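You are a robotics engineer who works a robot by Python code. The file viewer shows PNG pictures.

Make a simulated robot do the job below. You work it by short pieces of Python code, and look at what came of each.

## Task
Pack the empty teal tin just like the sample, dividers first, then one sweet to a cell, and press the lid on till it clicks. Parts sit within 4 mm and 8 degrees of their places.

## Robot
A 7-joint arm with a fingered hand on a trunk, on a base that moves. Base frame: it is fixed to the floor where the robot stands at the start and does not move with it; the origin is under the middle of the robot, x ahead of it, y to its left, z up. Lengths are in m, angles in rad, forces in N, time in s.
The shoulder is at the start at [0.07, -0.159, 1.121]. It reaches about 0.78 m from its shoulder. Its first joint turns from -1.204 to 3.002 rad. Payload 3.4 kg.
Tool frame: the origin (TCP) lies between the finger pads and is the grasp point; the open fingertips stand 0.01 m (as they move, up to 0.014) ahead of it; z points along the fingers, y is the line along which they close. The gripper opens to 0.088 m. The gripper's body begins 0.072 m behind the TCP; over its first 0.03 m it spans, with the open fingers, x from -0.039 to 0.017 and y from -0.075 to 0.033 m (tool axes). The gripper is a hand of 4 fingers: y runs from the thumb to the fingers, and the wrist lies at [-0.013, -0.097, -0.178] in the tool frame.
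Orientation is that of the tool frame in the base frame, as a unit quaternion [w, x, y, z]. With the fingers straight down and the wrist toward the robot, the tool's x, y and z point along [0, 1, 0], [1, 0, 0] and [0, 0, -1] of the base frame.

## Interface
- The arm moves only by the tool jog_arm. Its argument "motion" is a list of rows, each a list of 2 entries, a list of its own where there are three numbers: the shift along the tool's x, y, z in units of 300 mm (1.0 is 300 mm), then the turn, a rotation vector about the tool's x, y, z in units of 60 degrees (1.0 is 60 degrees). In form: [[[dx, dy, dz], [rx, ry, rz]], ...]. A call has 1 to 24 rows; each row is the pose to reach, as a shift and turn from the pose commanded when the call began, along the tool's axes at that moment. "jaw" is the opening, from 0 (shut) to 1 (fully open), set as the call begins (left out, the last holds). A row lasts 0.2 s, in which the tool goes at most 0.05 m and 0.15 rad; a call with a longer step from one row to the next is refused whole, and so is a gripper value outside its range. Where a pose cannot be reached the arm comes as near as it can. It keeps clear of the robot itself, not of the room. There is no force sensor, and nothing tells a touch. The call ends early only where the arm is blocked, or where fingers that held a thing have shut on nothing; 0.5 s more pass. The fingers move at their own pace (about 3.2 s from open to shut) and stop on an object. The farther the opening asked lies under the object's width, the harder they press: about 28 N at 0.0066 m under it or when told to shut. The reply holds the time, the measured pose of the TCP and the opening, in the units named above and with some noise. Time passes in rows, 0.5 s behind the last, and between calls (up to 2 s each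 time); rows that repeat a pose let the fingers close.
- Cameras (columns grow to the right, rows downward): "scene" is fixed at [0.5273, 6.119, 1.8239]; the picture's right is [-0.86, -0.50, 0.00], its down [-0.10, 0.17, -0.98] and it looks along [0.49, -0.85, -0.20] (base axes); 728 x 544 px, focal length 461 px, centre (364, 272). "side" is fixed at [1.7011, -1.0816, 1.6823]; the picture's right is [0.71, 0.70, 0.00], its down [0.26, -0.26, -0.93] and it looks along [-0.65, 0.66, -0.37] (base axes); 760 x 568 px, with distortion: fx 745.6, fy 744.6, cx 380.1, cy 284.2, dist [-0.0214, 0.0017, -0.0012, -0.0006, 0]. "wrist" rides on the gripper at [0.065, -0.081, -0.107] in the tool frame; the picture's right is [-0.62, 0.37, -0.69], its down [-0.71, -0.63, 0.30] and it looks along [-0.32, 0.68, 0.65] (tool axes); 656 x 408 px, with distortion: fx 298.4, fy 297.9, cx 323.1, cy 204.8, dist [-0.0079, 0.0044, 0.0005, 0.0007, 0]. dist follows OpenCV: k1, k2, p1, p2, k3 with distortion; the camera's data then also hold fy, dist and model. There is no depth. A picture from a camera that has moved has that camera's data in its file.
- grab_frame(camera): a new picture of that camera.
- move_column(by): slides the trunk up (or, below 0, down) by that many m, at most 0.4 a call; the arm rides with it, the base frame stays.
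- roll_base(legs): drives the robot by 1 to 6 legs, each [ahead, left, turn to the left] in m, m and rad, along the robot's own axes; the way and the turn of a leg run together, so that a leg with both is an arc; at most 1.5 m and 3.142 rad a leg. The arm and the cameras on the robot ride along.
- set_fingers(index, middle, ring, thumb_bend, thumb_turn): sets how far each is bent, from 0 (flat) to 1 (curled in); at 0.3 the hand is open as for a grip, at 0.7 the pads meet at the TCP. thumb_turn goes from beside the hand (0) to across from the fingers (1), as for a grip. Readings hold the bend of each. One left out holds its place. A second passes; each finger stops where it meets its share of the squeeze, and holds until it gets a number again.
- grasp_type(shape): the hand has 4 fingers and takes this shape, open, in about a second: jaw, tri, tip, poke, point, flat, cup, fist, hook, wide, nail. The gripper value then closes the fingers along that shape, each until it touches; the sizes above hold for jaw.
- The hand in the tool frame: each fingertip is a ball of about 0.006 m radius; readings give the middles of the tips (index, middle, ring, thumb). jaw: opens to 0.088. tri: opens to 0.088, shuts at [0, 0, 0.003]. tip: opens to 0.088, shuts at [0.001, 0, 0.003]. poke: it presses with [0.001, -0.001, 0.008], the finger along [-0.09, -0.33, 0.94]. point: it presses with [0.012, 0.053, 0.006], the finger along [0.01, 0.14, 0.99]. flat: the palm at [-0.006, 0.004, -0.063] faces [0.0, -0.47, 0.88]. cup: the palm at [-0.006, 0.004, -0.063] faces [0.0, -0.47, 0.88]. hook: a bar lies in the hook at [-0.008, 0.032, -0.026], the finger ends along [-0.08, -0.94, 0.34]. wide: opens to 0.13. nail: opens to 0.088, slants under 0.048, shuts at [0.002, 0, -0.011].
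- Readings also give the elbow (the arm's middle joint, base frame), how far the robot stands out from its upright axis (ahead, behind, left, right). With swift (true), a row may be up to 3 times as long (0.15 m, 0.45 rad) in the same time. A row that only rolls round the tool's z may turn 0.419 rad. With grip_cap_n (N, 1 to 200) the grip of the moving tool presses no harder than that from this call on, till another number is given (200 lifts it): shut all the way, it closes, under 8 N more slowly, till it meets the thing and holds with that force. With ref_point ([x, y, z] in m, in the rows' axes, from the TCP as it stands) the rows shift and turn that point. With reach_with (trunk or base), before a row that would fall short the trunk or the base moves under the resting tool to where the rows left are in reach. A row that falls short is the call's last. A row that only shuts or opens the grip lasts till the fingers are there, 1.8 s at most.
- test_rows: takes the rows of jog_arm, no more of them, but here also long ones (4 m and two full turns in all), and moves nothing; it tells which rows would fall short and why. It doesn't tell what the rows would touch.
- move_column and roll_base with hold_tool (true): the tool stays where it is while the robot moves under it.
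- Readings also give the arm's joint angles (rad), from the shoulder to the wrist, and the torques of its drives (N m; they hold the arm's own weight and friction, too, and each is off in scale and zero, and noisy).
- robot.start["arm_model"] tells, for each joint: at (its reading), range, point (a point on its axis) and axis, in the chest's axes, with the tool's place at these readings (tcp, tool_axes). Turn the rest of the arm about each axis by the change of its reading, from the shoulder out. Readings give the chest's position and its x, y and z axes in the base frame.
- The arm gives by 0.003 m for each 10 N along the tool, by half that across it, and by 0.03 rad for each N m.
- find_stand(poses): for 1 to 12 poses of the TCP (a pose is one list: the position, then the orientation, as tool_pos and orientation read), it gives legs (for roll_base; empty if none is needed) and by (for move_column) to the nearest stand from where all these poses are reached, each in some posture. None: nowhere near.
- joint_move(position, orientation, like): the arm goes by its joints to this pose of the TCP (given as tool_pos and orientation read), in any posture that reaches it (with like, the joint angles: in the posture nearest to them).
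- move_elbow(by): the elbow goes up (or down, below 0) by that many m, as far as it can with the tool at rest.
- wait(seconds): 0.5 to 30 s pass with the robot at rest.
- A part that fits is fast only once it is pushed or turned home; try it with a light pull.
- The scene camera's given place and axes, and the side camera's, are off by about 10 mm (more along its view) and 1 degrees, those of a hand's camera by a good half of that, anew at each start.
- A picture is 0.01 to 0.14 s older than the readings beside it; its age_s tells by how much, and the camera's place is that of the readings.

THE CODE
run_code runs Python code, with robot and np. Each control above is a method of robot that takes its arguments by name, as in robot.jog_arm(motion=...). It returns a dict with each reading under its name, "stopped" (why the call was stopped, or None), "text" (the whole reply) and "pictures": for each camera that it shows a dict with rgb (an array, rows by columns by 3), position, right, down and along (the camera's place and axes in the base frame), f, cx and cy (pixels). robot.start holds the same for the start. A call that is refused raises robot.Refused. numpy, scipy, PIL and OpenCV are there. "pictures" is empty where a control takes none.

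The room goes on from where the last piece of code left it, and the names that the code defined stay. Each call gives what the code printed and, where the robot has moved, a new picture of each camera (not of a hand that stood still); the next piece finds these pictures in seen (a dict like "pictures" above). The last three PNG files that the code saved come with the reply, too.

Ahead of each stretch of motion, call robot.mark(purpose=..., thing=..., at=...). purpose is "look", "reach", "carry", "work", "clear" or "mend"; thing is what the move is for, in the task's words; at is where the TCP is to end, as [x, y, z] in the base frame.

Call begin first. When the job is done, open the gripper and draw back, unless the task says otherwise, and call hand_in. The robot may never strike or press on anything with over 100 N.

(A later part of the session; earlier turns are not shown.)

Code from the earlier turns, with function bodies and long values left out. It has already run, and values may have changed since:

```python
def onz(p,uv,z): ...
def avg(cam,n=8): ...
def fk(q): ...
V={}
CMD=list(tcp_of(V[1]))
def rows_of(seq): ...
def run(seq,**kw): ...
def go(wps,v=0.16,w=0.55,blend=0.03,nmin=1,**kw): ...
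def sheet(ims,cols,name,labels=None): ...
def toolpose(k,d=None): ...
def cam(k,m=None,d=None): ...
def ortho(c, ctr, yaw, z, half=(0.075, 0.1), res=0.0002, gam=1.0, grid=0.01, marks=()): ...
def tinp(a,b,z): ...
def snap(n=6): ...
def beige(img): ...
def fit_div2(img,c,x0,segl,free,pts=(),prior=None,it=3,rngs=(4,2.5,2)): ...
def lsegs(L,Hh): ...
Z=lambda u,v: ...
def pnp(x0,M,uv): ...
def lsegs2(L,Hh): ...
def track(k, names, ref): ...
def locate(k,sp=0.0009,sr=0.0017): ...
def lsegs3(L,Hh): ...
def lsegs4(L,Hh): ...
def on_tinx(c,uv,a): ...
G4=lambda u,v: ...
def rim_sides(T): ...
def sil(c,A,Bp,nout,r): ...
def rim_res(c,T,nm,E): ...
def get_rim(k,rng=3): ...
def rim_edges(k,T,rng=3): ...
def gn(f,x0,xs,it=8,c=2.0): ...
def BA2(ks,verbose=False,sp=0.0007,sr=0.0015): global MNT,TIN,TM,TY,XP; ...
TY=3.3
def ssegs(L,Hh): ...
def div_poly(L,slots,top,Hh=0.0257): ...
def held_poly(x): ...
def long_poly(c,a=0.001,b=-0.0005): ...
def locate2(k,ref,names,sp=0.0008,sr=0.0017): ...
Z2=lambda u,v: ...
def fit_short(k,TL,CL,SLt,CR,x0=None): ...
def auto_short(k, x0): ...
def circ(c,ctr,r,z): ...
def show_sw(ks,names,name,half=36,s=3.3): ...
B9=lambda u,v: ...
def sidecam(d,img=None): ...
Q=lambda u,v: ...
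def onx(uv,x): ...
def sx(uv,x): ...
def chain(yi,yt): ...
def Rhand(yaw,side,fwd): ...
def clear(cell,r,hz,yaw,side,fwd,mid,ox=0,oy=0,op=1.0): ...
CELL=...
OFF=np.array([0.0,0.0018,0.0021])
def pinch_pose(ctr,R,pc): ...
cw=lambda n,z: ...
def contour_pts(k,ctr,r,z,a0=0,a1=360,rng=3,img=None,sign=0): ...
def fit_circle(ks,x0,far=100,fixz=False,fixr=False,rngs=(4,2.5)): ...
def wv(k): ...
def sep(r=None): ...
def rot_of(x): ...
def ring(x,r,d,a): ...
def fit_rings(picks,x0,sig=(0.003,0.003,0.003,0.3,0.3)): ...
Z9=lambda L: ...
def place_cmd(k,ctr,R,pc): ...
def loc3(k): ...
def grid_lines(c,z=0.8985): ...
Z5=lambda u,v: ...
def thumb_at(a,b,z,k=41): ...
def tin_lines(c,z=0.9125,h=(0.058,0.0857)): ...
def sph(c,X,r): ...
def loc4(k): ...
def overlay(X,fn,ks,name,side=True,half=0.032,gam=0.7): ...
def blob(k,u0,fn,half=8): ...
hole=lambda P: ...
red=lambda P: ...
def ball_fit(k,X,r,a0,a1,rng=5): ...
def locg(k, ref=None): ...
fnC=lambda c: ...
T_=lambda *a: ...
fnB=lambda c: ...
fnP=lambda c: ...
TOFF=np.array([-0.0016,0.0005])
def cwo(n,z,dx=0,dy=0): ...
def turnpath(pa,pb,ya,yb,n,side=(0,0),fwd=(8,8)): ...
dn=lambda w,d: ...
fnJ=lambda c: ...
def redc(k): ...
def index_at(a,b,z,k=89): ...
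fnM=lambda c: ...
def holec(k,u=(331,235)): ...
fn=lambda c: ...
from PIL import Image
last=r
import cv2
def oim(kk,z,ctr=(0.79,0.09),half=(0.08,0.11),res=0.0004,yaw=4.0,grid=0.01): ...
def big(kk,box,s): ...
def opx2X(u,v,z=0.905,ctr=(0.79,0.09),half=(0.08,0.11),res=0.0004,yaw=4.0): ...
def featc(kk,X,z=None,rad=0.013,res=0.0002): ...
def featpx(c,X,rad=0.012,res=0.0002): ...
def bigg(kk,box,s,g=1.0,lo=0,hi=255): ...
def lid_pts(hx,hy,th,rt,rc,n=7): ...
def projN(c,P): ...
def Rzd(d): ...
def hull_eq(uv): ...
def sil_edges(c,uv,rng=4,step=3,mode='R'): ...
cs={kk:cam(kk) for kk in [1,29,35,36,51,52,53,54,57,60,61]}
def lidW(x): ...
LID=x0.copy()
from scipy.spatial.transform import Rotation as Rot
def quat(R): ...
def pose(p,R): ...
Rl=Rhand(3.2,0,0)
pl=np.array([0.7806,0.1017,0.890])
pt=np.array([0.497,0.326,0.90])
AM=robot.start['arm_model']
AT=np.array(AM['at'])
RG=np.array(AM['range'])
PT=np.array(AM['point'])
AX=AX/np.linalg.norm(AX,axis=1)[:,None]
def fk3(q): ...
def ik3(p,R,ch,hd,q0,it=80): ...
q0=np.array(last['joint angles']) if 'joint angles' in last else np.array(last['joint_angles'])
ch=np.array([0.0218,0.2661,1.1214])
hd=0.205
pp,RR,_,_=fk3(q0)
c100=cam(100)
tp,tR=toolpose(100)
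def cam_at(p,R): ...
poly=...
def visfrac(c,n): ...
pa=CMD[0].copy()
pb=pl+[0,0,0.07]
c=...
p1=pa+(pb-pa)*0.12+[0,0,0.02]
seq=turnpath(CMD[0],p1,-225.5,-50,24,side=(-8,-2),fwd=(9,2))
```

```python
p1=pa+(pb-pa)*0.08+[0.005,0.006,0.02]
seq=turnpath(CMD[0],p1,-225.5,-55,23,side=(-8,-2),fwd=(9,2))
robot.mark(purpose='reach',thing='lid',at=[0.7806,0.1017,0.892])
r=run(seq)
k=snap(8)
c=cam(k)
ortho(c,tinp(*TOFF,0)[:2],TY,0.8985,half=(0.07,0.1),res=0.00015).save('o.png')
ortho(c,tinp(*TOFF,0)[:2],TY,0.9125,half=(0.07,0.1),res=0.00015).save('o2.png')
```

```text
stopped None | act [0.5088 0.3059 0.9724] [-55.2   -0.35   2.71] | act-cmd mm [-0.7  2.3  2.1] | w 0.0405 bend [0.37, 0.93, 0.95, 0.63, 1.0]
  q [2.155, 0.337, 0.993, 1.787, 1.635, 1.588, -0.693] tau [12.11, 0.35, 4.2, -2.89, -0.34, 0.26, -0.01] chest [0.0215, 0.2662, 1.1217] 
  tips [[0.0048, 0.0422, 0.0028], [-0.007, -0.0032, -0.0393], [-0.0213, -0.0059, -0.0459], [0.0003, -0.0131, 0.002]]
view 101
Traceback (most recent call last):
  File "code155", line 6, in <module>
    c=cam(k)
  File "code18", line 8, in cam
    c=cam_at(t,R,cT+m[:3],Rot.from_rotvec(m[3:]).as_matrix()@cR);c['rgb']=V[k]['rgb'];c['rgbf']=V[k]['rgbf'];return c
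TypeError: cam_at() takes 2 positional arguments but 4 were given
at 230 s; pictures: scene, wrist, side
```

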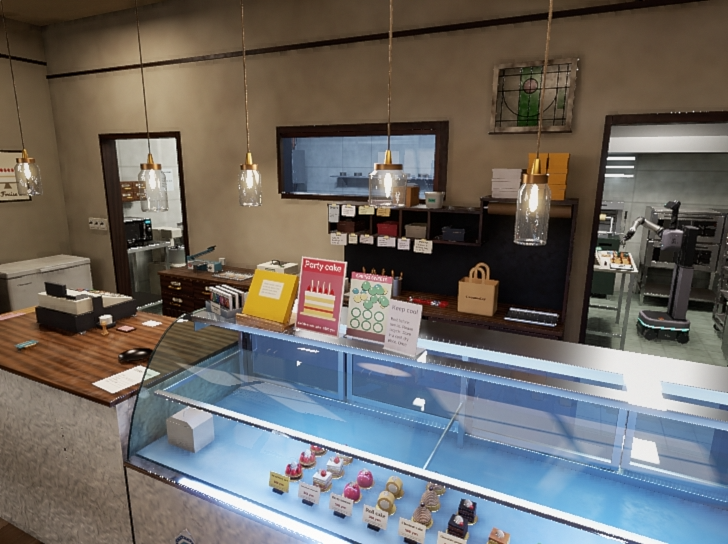

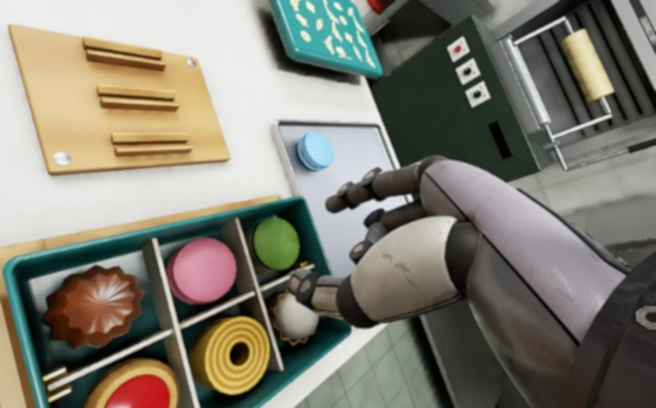

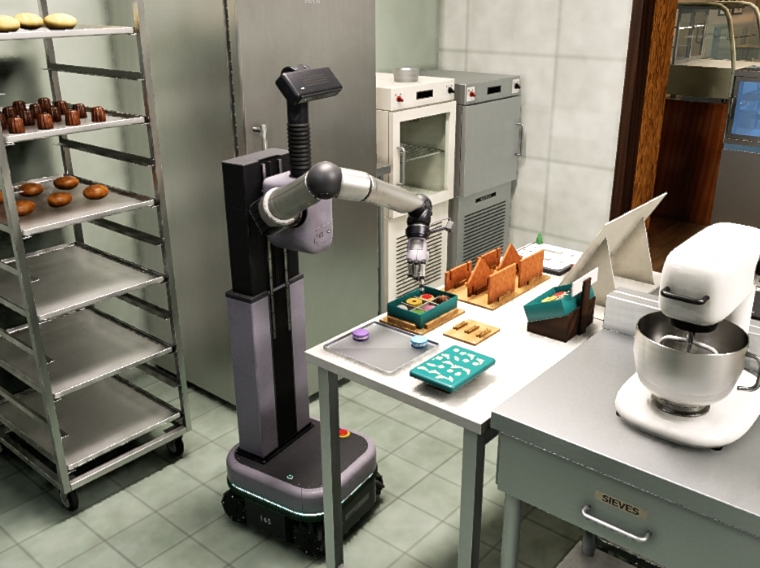

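```python
cam_pose=cam_at
def cam_at(t,R,T,Rc):
    c={n:c100[n] for n in c100 if n not in ('rgb','rgbf')}
    M=R@Rc
    c['position']=t+R@T; c['right']=M[:,0]; c['down']=M[:,1]; c['along']=M[:,2]
    return c
cc=cam(100); print([np.abs(np.array(cc[n])-np.array(c100[n])).max() for n in ('position','right','down','along')], list(c100))
print([np.abs(np.array(cam(51)[n])-np.array(cs[51][n])).max() for n in ('position','right','down','along')])
k=101
c=cam(k)
ortho(c,tinp(*TOFF,0)[:2],TY,0.8985,half=(0.07,0.1),res=0.00015).save('o.png')
ortho(c,tinp(*TOFF,0)[:2],TY,0.9125,half=(0.07,0.1),res=0.00015).save('o2.png')
ortho(c,tinp(*TOFF,0)[:2],TY,0.8725,half=(0.07,0.1),res=0.00015).save('o3.png')
```

```text
[np.float64(0.0), np.float64(0.0), np.float64(0.0), np.float64(0.0)] ['position', 'right', 'down', 'along', 'f', 'cx', 'cy', 'fy', 'dist', 'model', 'age_s', 'rgb', 'rgbf']
[np.float64(0.0), np.float64(0.0), np.float64(0.0), np.float64(0.0)]
at 230 s; pictures: o.png, o2.png, o3.png
```

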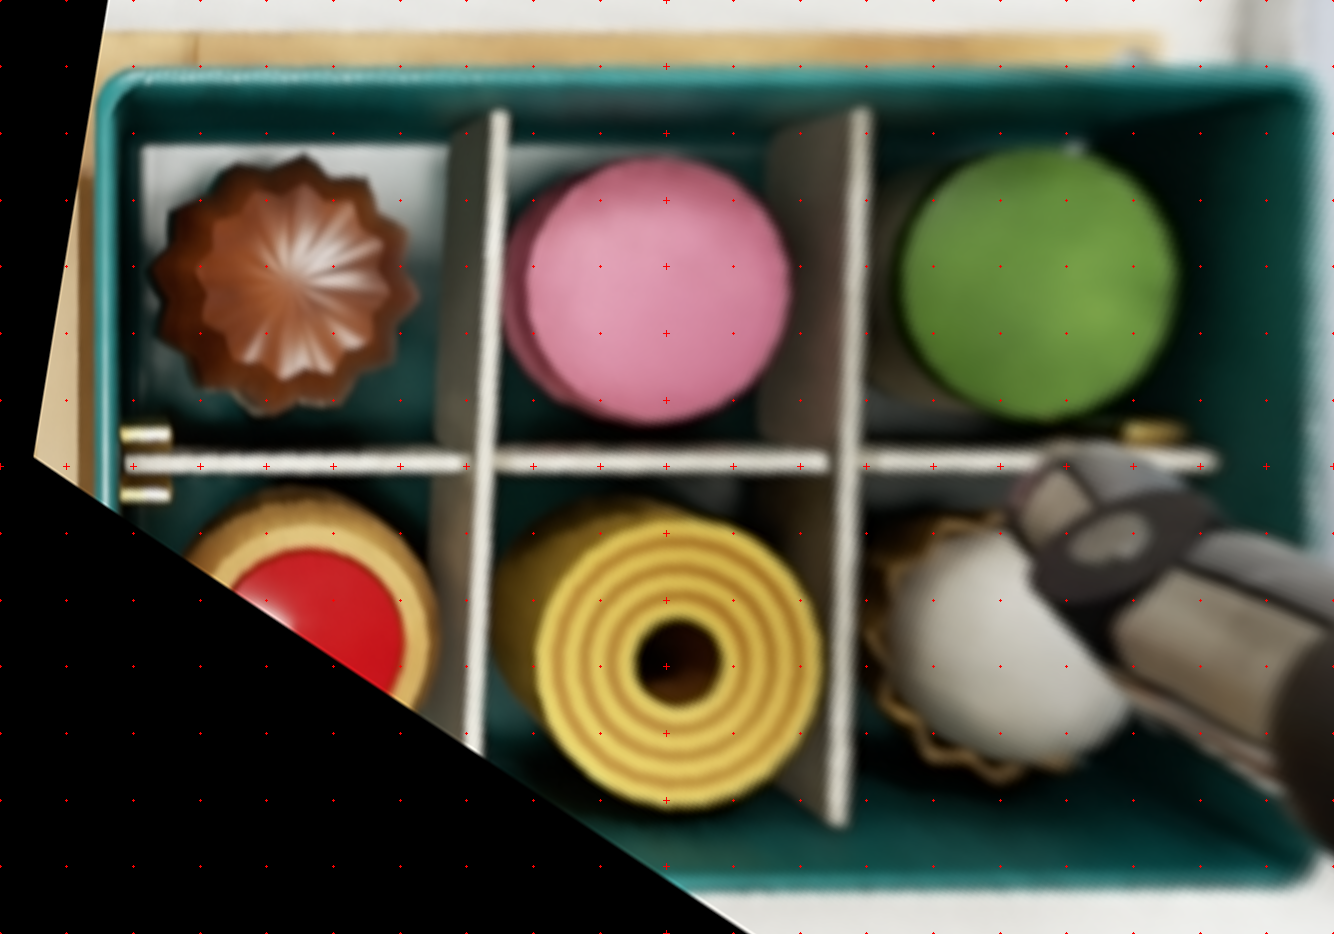

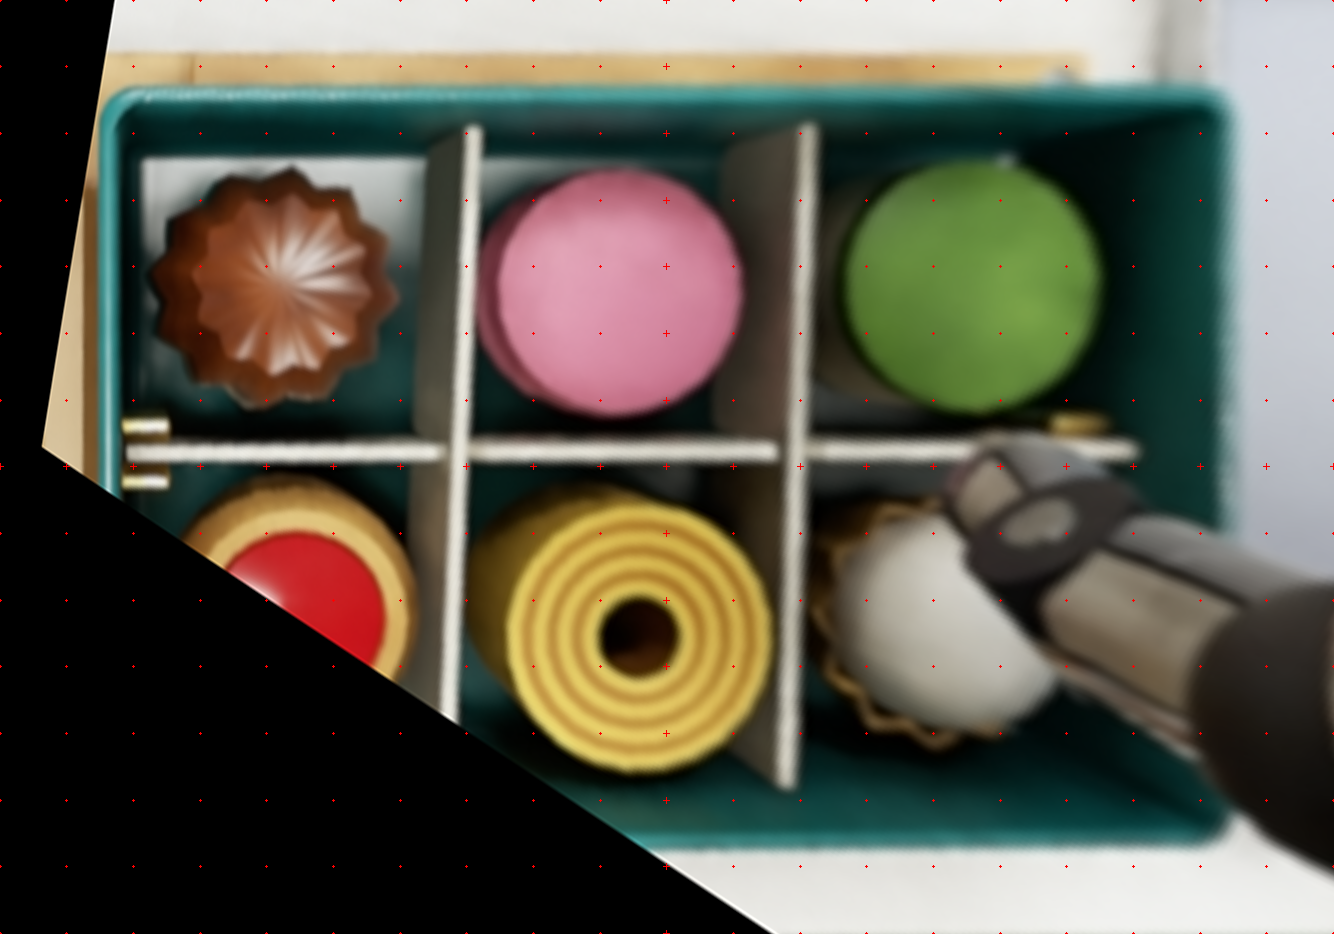

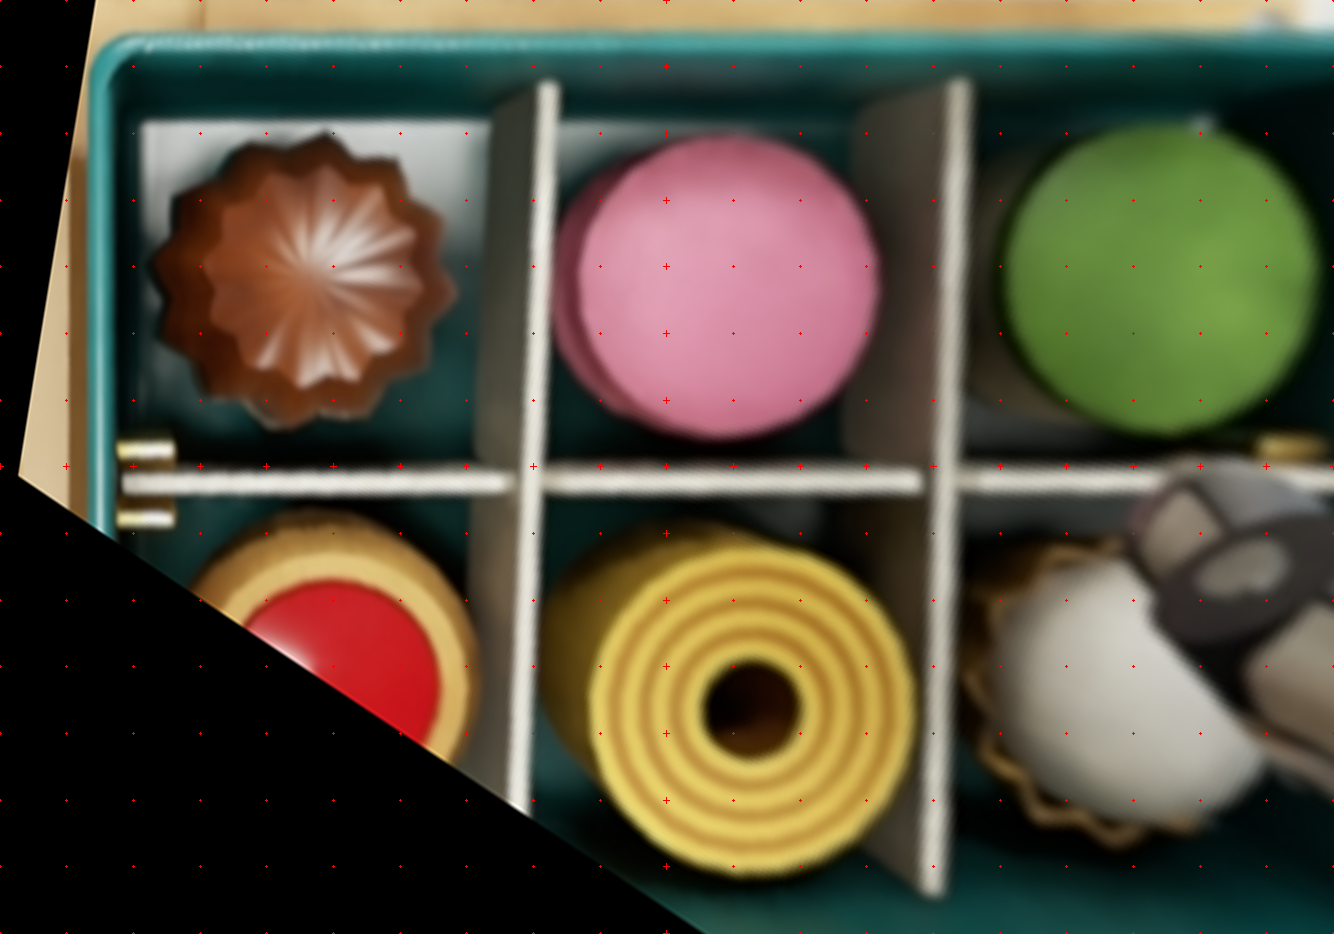

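```python
seq=turnpath(CMD[0],pl+[0,0,0.045],-55,3.2,12,side=(-2,0),fwd=(2,0))+[(pl+[0,0,0.02],Rl),(pl-[0,0,0.004],Rl)]
print(robot.test_rows(motion=rows_of(seq))['text'][:400])
for dx in (0.005,0.01,0.02):
    s2=seq+[(pl+[dx,0,0.045],Rl),(pl+[dx,0,0],Rl)]
    print(dx,robot.test_rows(motion=rows_of(s2))['text'][:300].split('\n')[0])
for dy in (2,5):
    s2=seq+[(pl,Rhand(3.2+dy,0,0))]
    print(dy,robot.test_rows(motion=rows_of(s2))['text'][:300].split('\n')[0])
for dx in (-0.02,-0.04,-0.06):
    s2=turnpath(CMD[0],pl+[dx,0,0.045],-55,3.2,12,side=(-2,0),fwd=(2,0))+[(pl+[dx,0,0.02],Rl),(pl+[dx,0,-0.004],Rl),(pl+[dx,0,0],Rhand(6,0,0))]
    print(dx,robot.test_rows(motion=rows_of(s2))['text'][:300].split('\n')[0])
print(last['stands out'], last["joints allow a turn about the tool's z of"])
# base front, from view 100
for uv in [(215,176),(40,176),(30,90),(205,100)]: print(onz(c100,uv,0.25))
for uv in [(0,177),(300,176)]: print(onz(c100,uv,0.8625))
```

```text
every row is in reach
fingertips at the last pose, as now bent (base frame): [[0.822, 0.111, 0.884], [0.778, 0.096, 0.925], [0.776, 0.082, 0.932], [0.768, 0.102, 0.884]]
0.005 every row is in reach
0.01 would fall short: row 16 (row 16: joint 7 at its end (1 is at the shoulder); short by 0.011 m and 0.0 rad; the last pose is in reach with the trunk moved by -0.05 m; with reach_with the robot looks for a place from which the rows are in reach)
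0.02 would fall short: row 15, 16 (row 15: joint 7 at its end (1 is at the shoulder); short by 0.036 m and 0.0 rad; no clear posture reaches the last pose from here; it does with the base 0.1 m ahead and 0.0 to the left; it does with the tool turned by [0.035, -0.524, 0.0] rad about the base axes; with r
2 every row is in reach
5 every row is in reach
-0.02 every row is in reach
-0.04 every row is in reach
-0.06 every row is in reach
[0.524, 0.247, 0.252, 0.297] [4.538, -1.92]
[0.1443 0.4581 0.25  ]
[0.1614 0.082  0.25  ]
[-0.0535  0.0557  0.25  ]
[-0.1101  0.4491  0.25  ]
[0.407  0.1789 0.8625]
[0.3978 0.3685 0.8625]
at 230 s; pictures: scene, wrist, side
```

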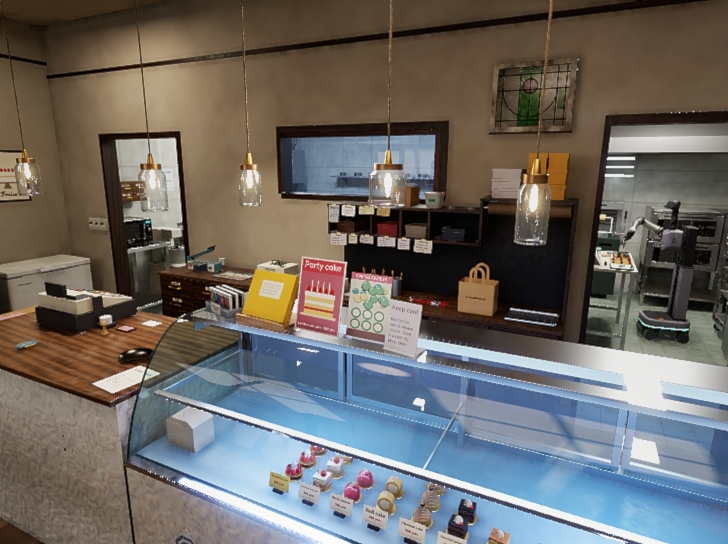

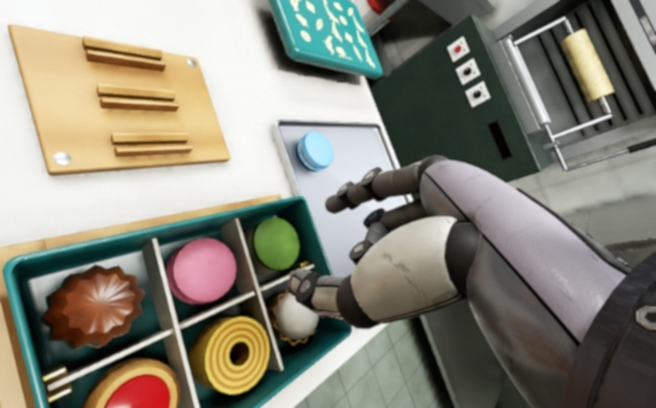

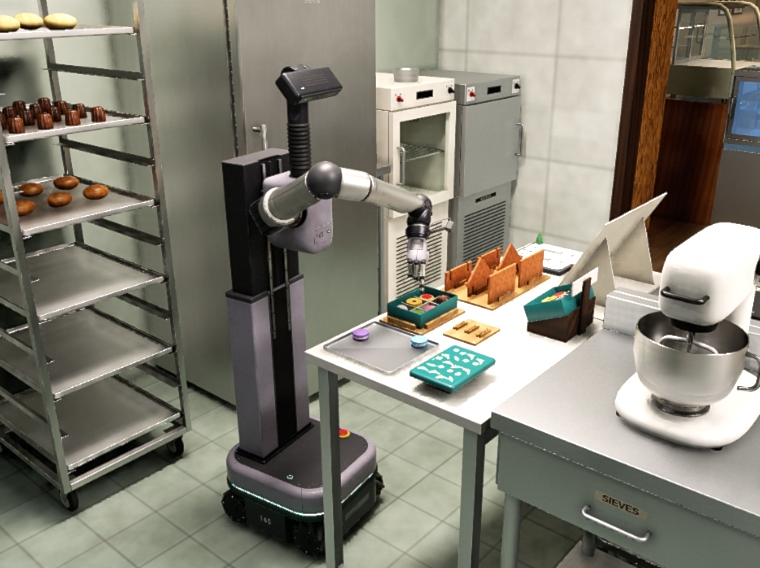

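```python
robot.mark(purpose='reach',thing='lid',at=[0.7806,0.1017,0.892])
r=robot.grasp_type(shape='wide'); last=r
print(r['text'])
k=snap(6)
Image.fromarray(np.clip(V[k]['rgbf'],0,255).astype(np.uint8)).resize((1312,816),Image.LANCZOS).save('w.png')
```

```text
t: 230.9
tool_pos: [0.5098, 0.3048, 0.9716]
orientation: [-0.022, 0.954, 0.298, 0.012]
gripper_width: 0.1282
shape: wide
bend: [0.14, 0.19, 0.2, 0.0, 1.0]
fingertips: [[0.0054, 0.0683, -0.0114], [-0.0092, 0.0658, -0.0098], [-0.0233, 0.0623, -0.0095], [0.0004, -0.0702, -0.012]]
joint angles: [2.155, 0.337, 0.993, 1.785, 1.635, 1.588, -0.693]
joint torques: [11.74, -0.33, 4.31, -3.16, -0.28, 0.41, 0.02]
elbow: [0.3664, 0.1037, 1.2577]
trunk travel left (down, up): [-0.743, 0.097]
robot x, y, heading: [0.0243, 0.2709, 0.205]
stands out: [0.527, 0.247, 0.252, 0.297]
chest position: [0.0216, 0.2663, 1.1217]
chest axes: [[0.9789, 0.2045, -0.0007], [-0.2045, 0.9789, 0.0008], [0.0009, -0.0006, 1.0]]
view 102
at 231 s; pictures: scene, wrist, side, w.png
```

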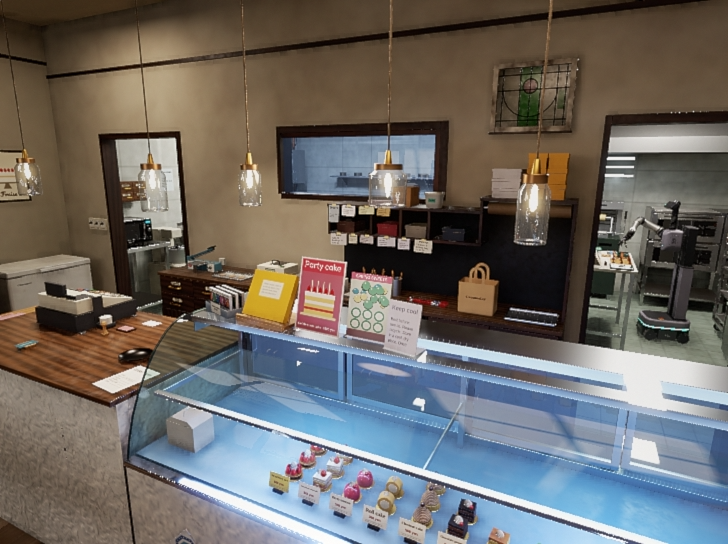

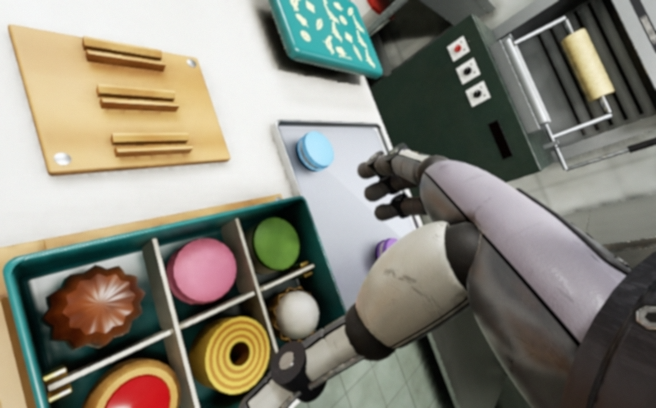

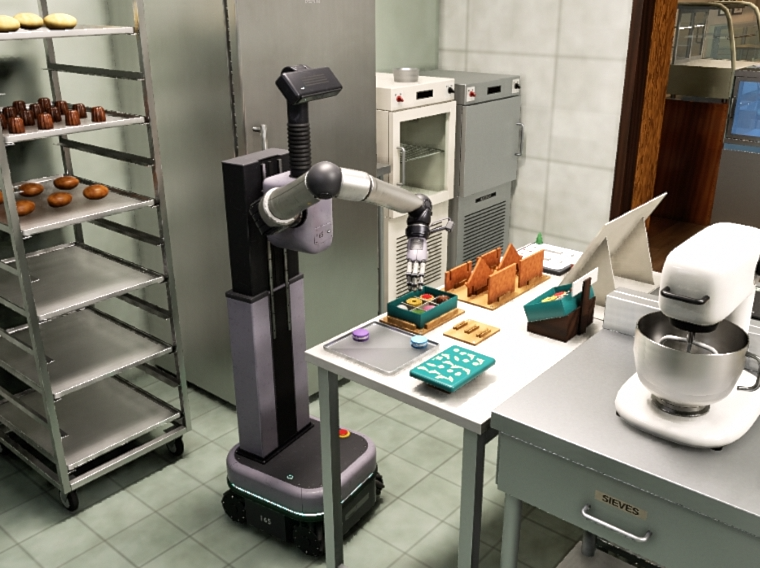

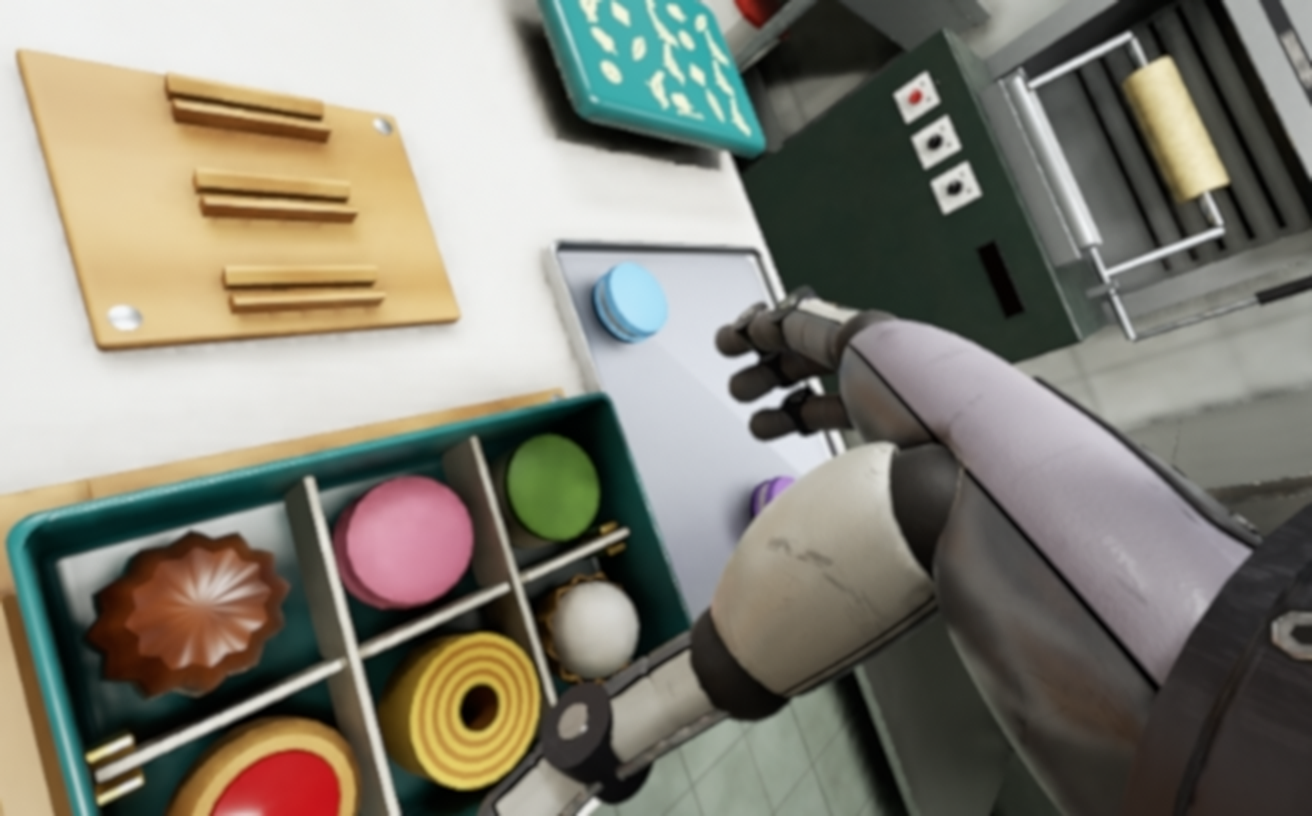

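```python
pg=np.array([0.7806,0.1017,0.8885])+Rl[:,0]*0.003
tgt=pg+[0,0,0.027]-OFF
r=go([(tgt+[-0.005,0.004,0.03],Rl),(tgt,Rl)],v=0.17,w=0.6,blend=0.03,jaw=1.0)
k=snap(8)
Image.fromarray(np.clip(V[k]['rgbf'],0,255).astype(np.uint8)).resize((1312,816),Image.LANCZOS).save('w.png')
ortho(cam(k),LID[:2],LID[2],0.904,half=(0.08,0.11),res=0.00018).save('o.png')
```

```text
stopped None | act [0.7789 0.1054 0.9155] [3.27 0.33 0.  ] | act-cmd mm [-1.6  2.5  2.1] | w 0.1297 bend [0.13, 0.15, 0.12, 0.0, 1.0]
  q [1.653, 0.546, 1.124, 0.586, 1.829, 0.778, -2.943] tau [14.64, -1.37, 3.24, -3.02, -0.02, -0.43, -0.02] chest [0.0219, 0.2659, 1.1208] 
  tips [[0.0047, 0.0708, -0.0118], [-0.0095, 0.0707, -0.0111], [-0.0224, 0.0709, -0.0138], [0.0001, -0.071, -0.013]]
view 103
at 234 s; pictures: scene, wrist, side, w.png, o.png
```

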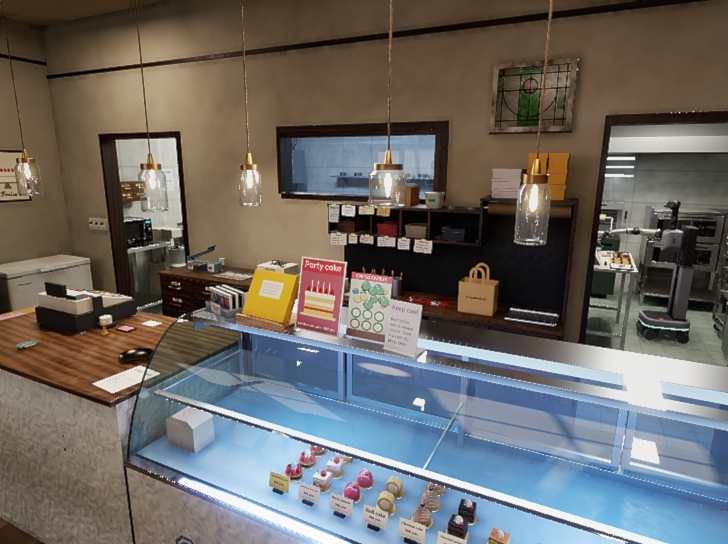

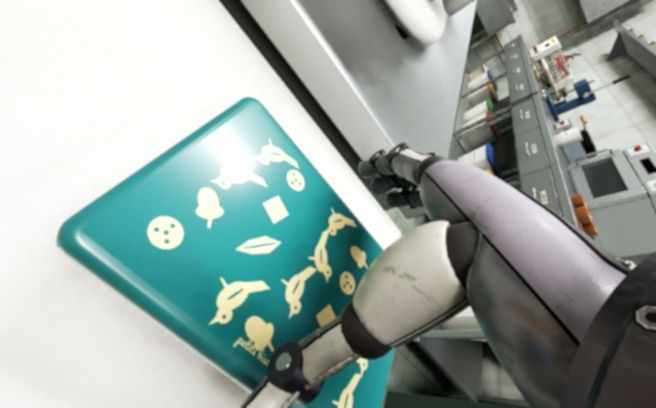

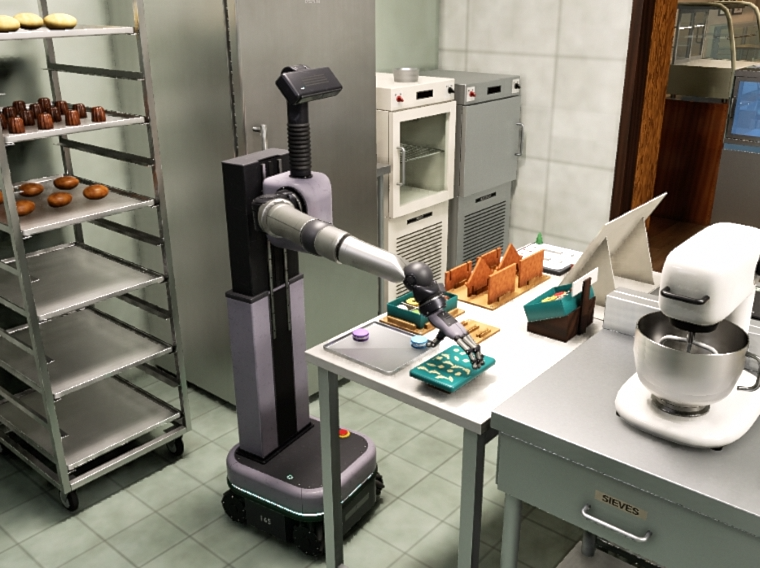

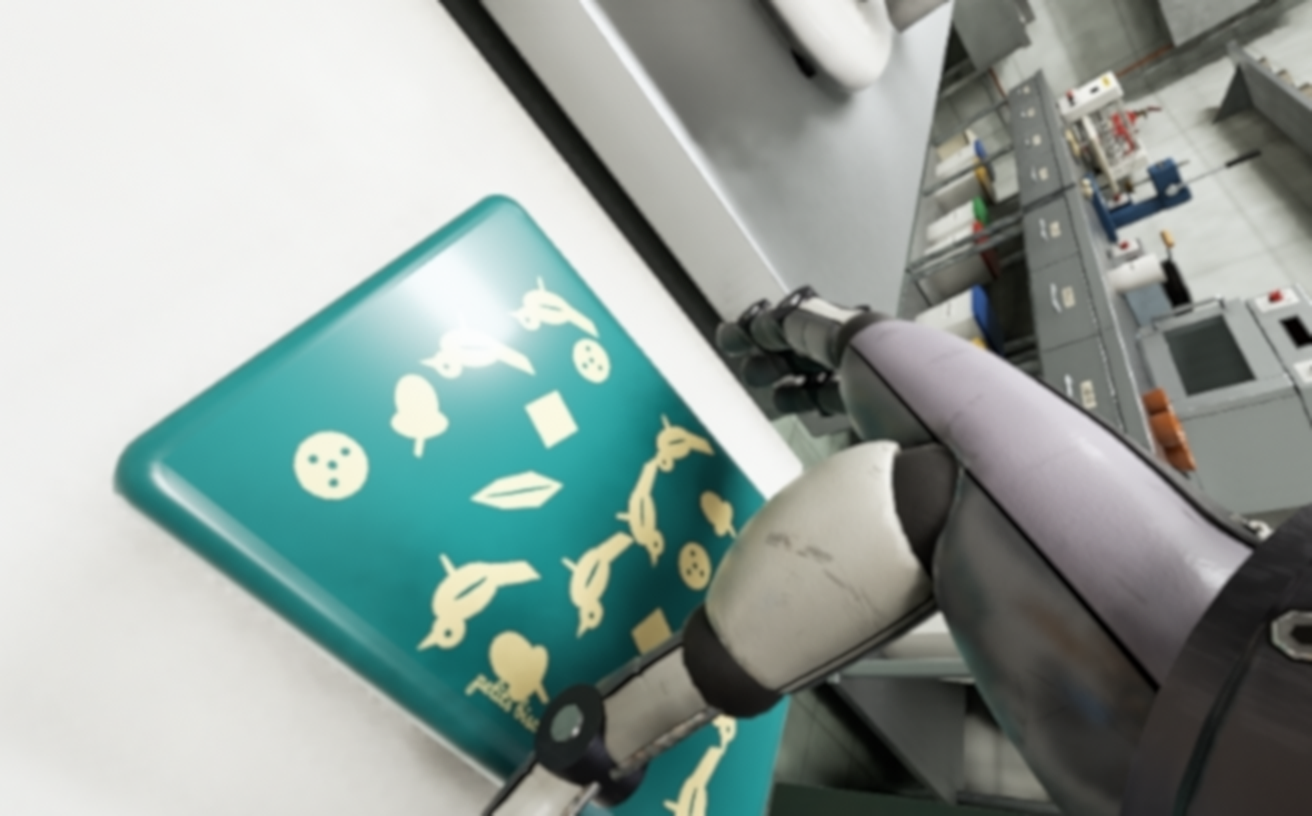

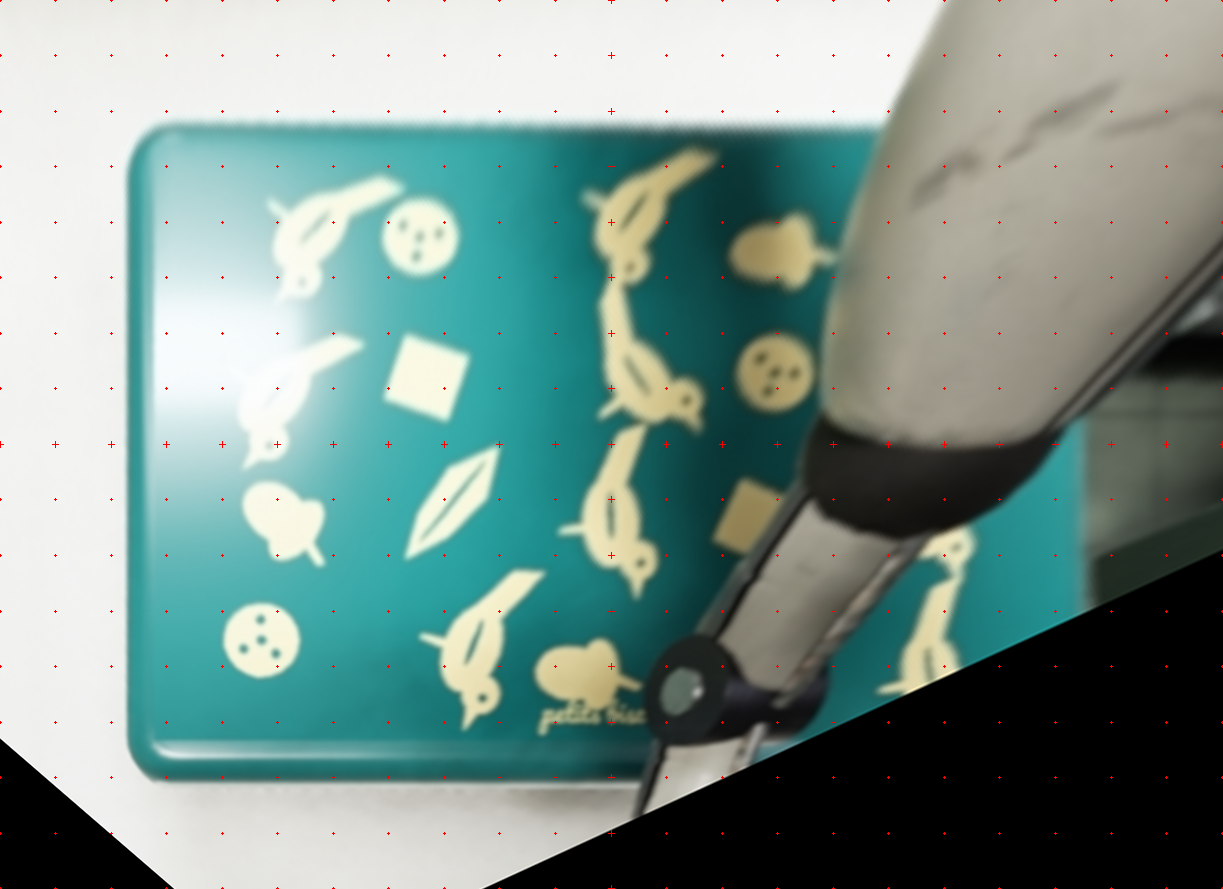

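```python
c=cam(103); t_,R_=toolpose(103)
ct=dict(c); ct['position']=R_.T@(np.array(c['position'])-t_)
for n in ('right','down','along'): ct[n]=R_.T@np.array(c[n])
CT={n:ct[n] for n in ct if n not in('rgb','rgbf')}
def planeview(img,x,yr,zr,res=0.0001,gam=0.8,grid=0.01):
    ys=np.arange(yr[0],yr[1],res); zs=np.arange(zr[0],zr[1],res)
    Y,Z=np.meshgrid(ys,zs); P=np.c_[np.full(Y.size,x),Y.ravel(),Z.ravel()]
    uv=projN(CT,P).astype(np.float32)
    o=cv2.remap(img.astype(np.float32),uv[:,0].reshape(Y.shape),uv[:,1].reshape(Y.shape),cv2.INTER_CUBIC)
    o=(np.clip(o/255,0,1)**gam*255).astype(np.uint8)
    for gy in np.arange(np.ceil(yr[0]/grid)*grid,yr[1],grid):
        for gz in np.arange(np.ceil(zr[0]/grid)*grid,zr[1],grid):
            cv2.circle(o,(int(round((gy-yr[0])/res)),int(round((gz-zr[0])/res))),2,(255,0,0),-1)
    return o
a=planeview(V[103]['rgbf'],0.0,(-0.09,0.0),(-0.07,0.01),res=0.00014)
cv2.circle(a,(int((−0.071+0.09)/0.00014),int((−0.013+0.07)/0.00014)),43,(0,255,0),1) if False else None
b=planeview(V[102]['rgbf'],0.006,(0.0,0.09),(-0.07,0.01),res=0.00014)
sheet([Image.fromarray(a),Image.fromarray(b)],2,'s.png')
```

```text
Traceback (most recent call last):
  File "code160", line 16
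    cv2.circle(a,(int((−0.071+0.09)/0.00014),int((−0.013+0.07)/0.00014)),43,(0,255,0),1) if False else None
                       ^
SyntaxError: invalid character '−' (U+2212)
at 234 s; pictures: none, as the robot has not moved
```

```python
c=cam(103); t_,R_=toolpose(103)
ct=dict(c); ct['position']=R_.T@(np.array(c['position'])-t_)
for n in ('right','down','along'): ct[n]=R_.T@np.array(c[n])
CTOOL={n:ct[n] for n in ct if n not in('rgb','rgbf')}
def planeview(img,x,yr,zr,res=0.0001,gam=0.8,grid=0.01):
    ys=np.arange(yr[0],yr[1],res); zs=np.arange(zr[0],zr[1],res)
    Y,Z=np.meshgrid(ys,zs); P=np.c_[np.full(Y.size,x),Y.ravel(),Z.ravel()]
    uv=projN(CTOOL,P).astype(np.float32)
    o=cv2.remap(img.astype(np.float32),uv[:,0].reshape(Y.shape),uv[:,1].reshape(Y.shape),cv2.INTER_CUBIC)
    o=np.ascontiguousarray((np.clip(o/255,0,1)**gam*255).astype(np.uint8))
    for gy in np.arange(np.ceil(yr[0]/grid-1e-6)*grid,yr[1],grid):
        for gz in np.arange(np.ceil(zr[0]/grid-1e-6)*grid,zr[1],grid):
            cv2.circle(o,(int(round((gy-yr[0])/res)),int(round((gz-zr[0])/res))),2,(255,0,0),-1)
    return o
a=planeview(V[103]['rgbf'],0.0,(-0.09,0.0),(-0.07,0.01),res=0.00014)
cv2.circle(a,(int((0.09-0.071)/0.00014),int((0.07-0.013)/0.00014)),43,(0,255,0),1)
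b=planeview(V[102]['rgbf'],0.006,(0.0,0.09),(-0.07,0.01),res=0.00014)
cv2.circle(b,(int((0.0683)/0.00014),int((0.07-0.0114)/0.00014)),40,(0,255,0),1)
sheet([Image.fromarray(a),Image.fromarray(b)],2,'s.png')
S2=avg('side',8)
Image.fromarray(np.clip(S2['rgbf'],0,255).astype(np.uint8)).crop((395,290,515,400)).resize((1200,1100),Image.BICUBIC).save('s2.png')
```

```text
at 234 s; pictures: s.png, s2.png
```

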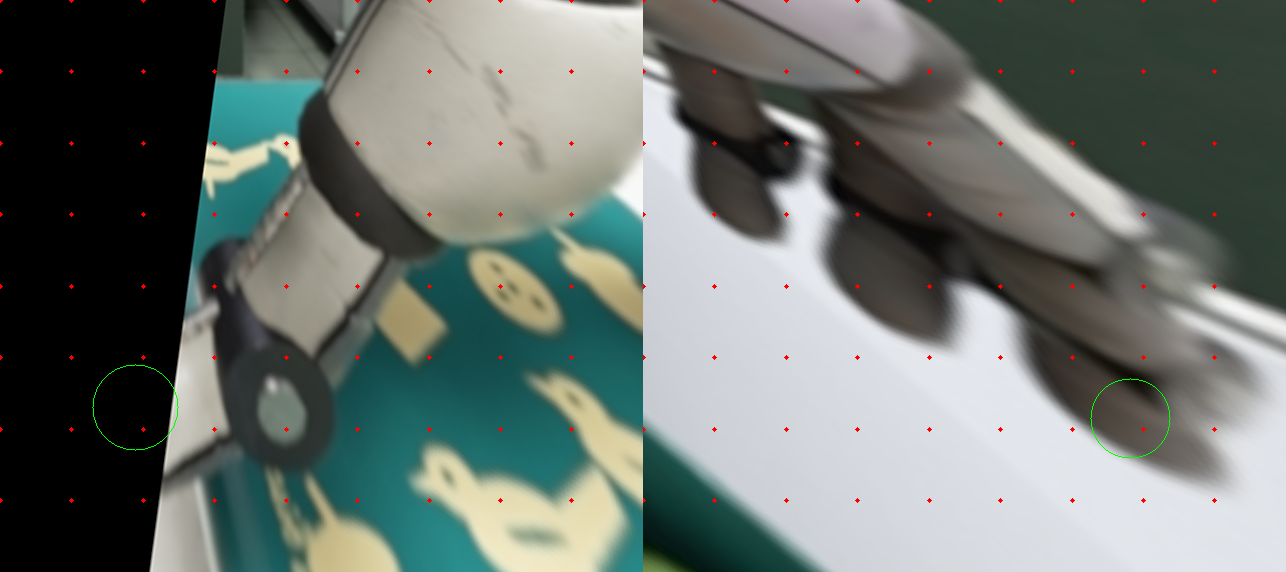

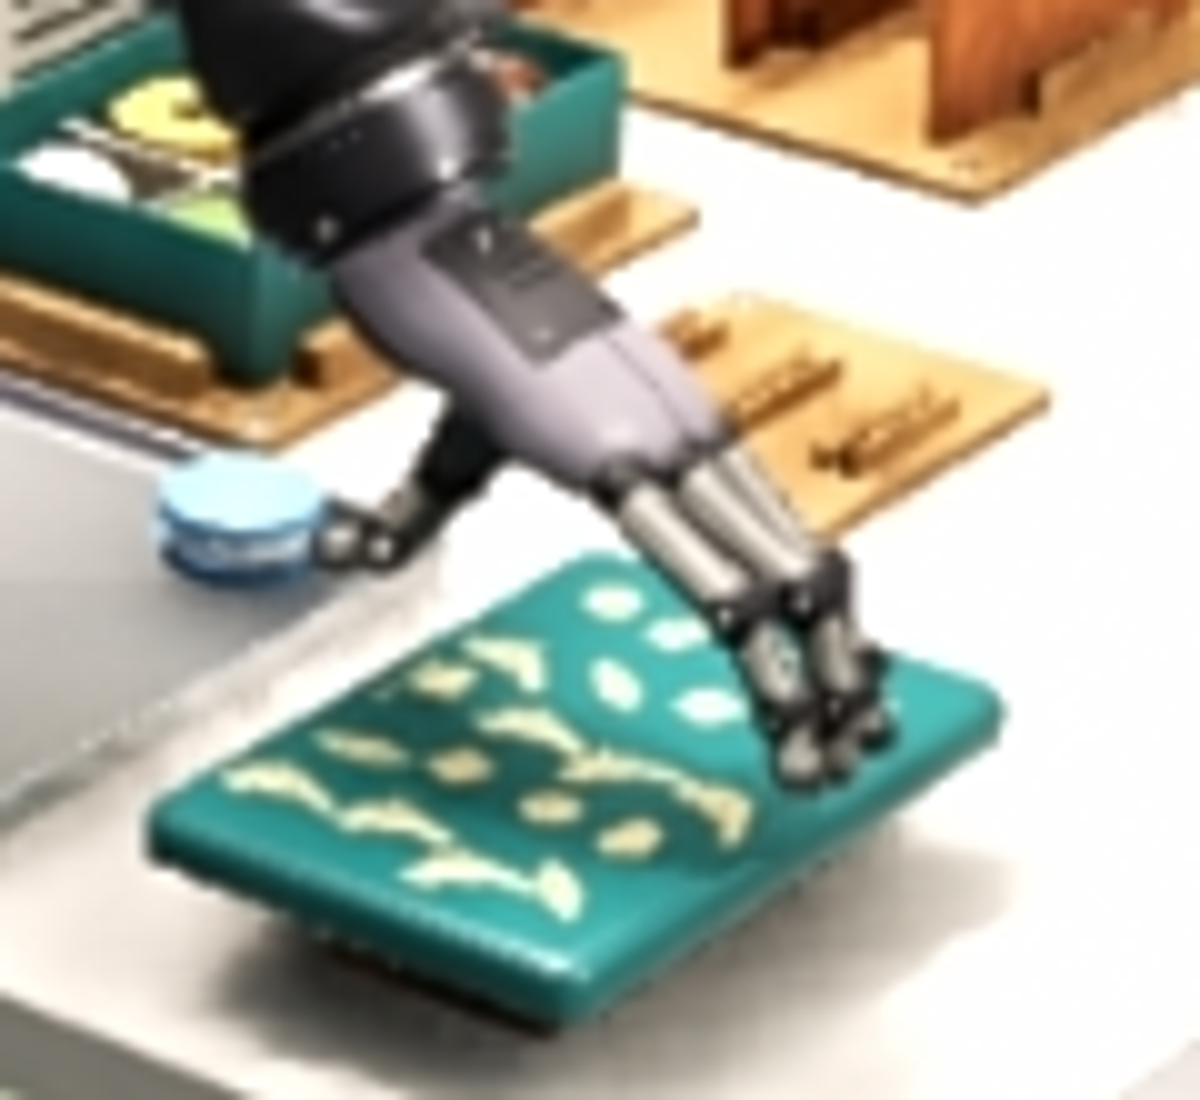

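```python
ks=[103,1,65,29,51,101]
ims=[]
for kk in ks:
    ims.append(bigg(kk,(220,130,440,408),3,0.7))
sheet(ims,3,'s.png',labels=[str(x) for x in ks])
ims=[Image.fromarray(planeview(V[kk]['rgbf'],0.0,(-0.085,0.005),(-0.06,0.02),res=0.0002)) for kk in ks]
sheet(ims,3,'s2.png',labels=[str(x) for x in ks])
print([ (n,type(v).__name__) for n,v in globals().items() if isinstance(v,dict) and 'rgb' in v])
print(robot.start['fingertips'],robot.start['bend'],robot.start['tool_pos'],robot.start['orientation'])
```

```text
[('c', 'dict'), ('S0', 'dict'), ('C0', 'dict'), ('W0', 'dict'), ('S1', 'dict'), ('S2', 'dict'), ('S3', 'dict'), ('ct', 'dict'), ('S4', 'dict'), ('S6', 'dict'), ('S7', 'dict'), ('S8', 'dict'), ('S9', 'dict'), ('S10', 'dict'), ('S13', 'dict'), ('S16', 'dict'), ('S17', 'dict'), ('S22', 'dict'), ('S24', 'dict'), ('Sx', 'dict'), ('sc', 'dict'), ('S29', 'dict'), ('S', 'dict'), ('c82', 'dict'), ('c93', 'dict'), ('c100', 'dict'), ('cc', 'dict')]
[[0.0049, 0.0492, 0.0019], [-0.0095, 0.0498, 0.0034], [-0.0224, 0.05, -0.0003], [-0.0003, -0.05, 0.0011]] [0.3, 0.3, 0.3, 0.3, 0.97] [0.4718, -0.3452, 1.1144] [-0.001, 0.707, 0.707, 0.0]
at 234 s; pictures: s.png, s2.png
```

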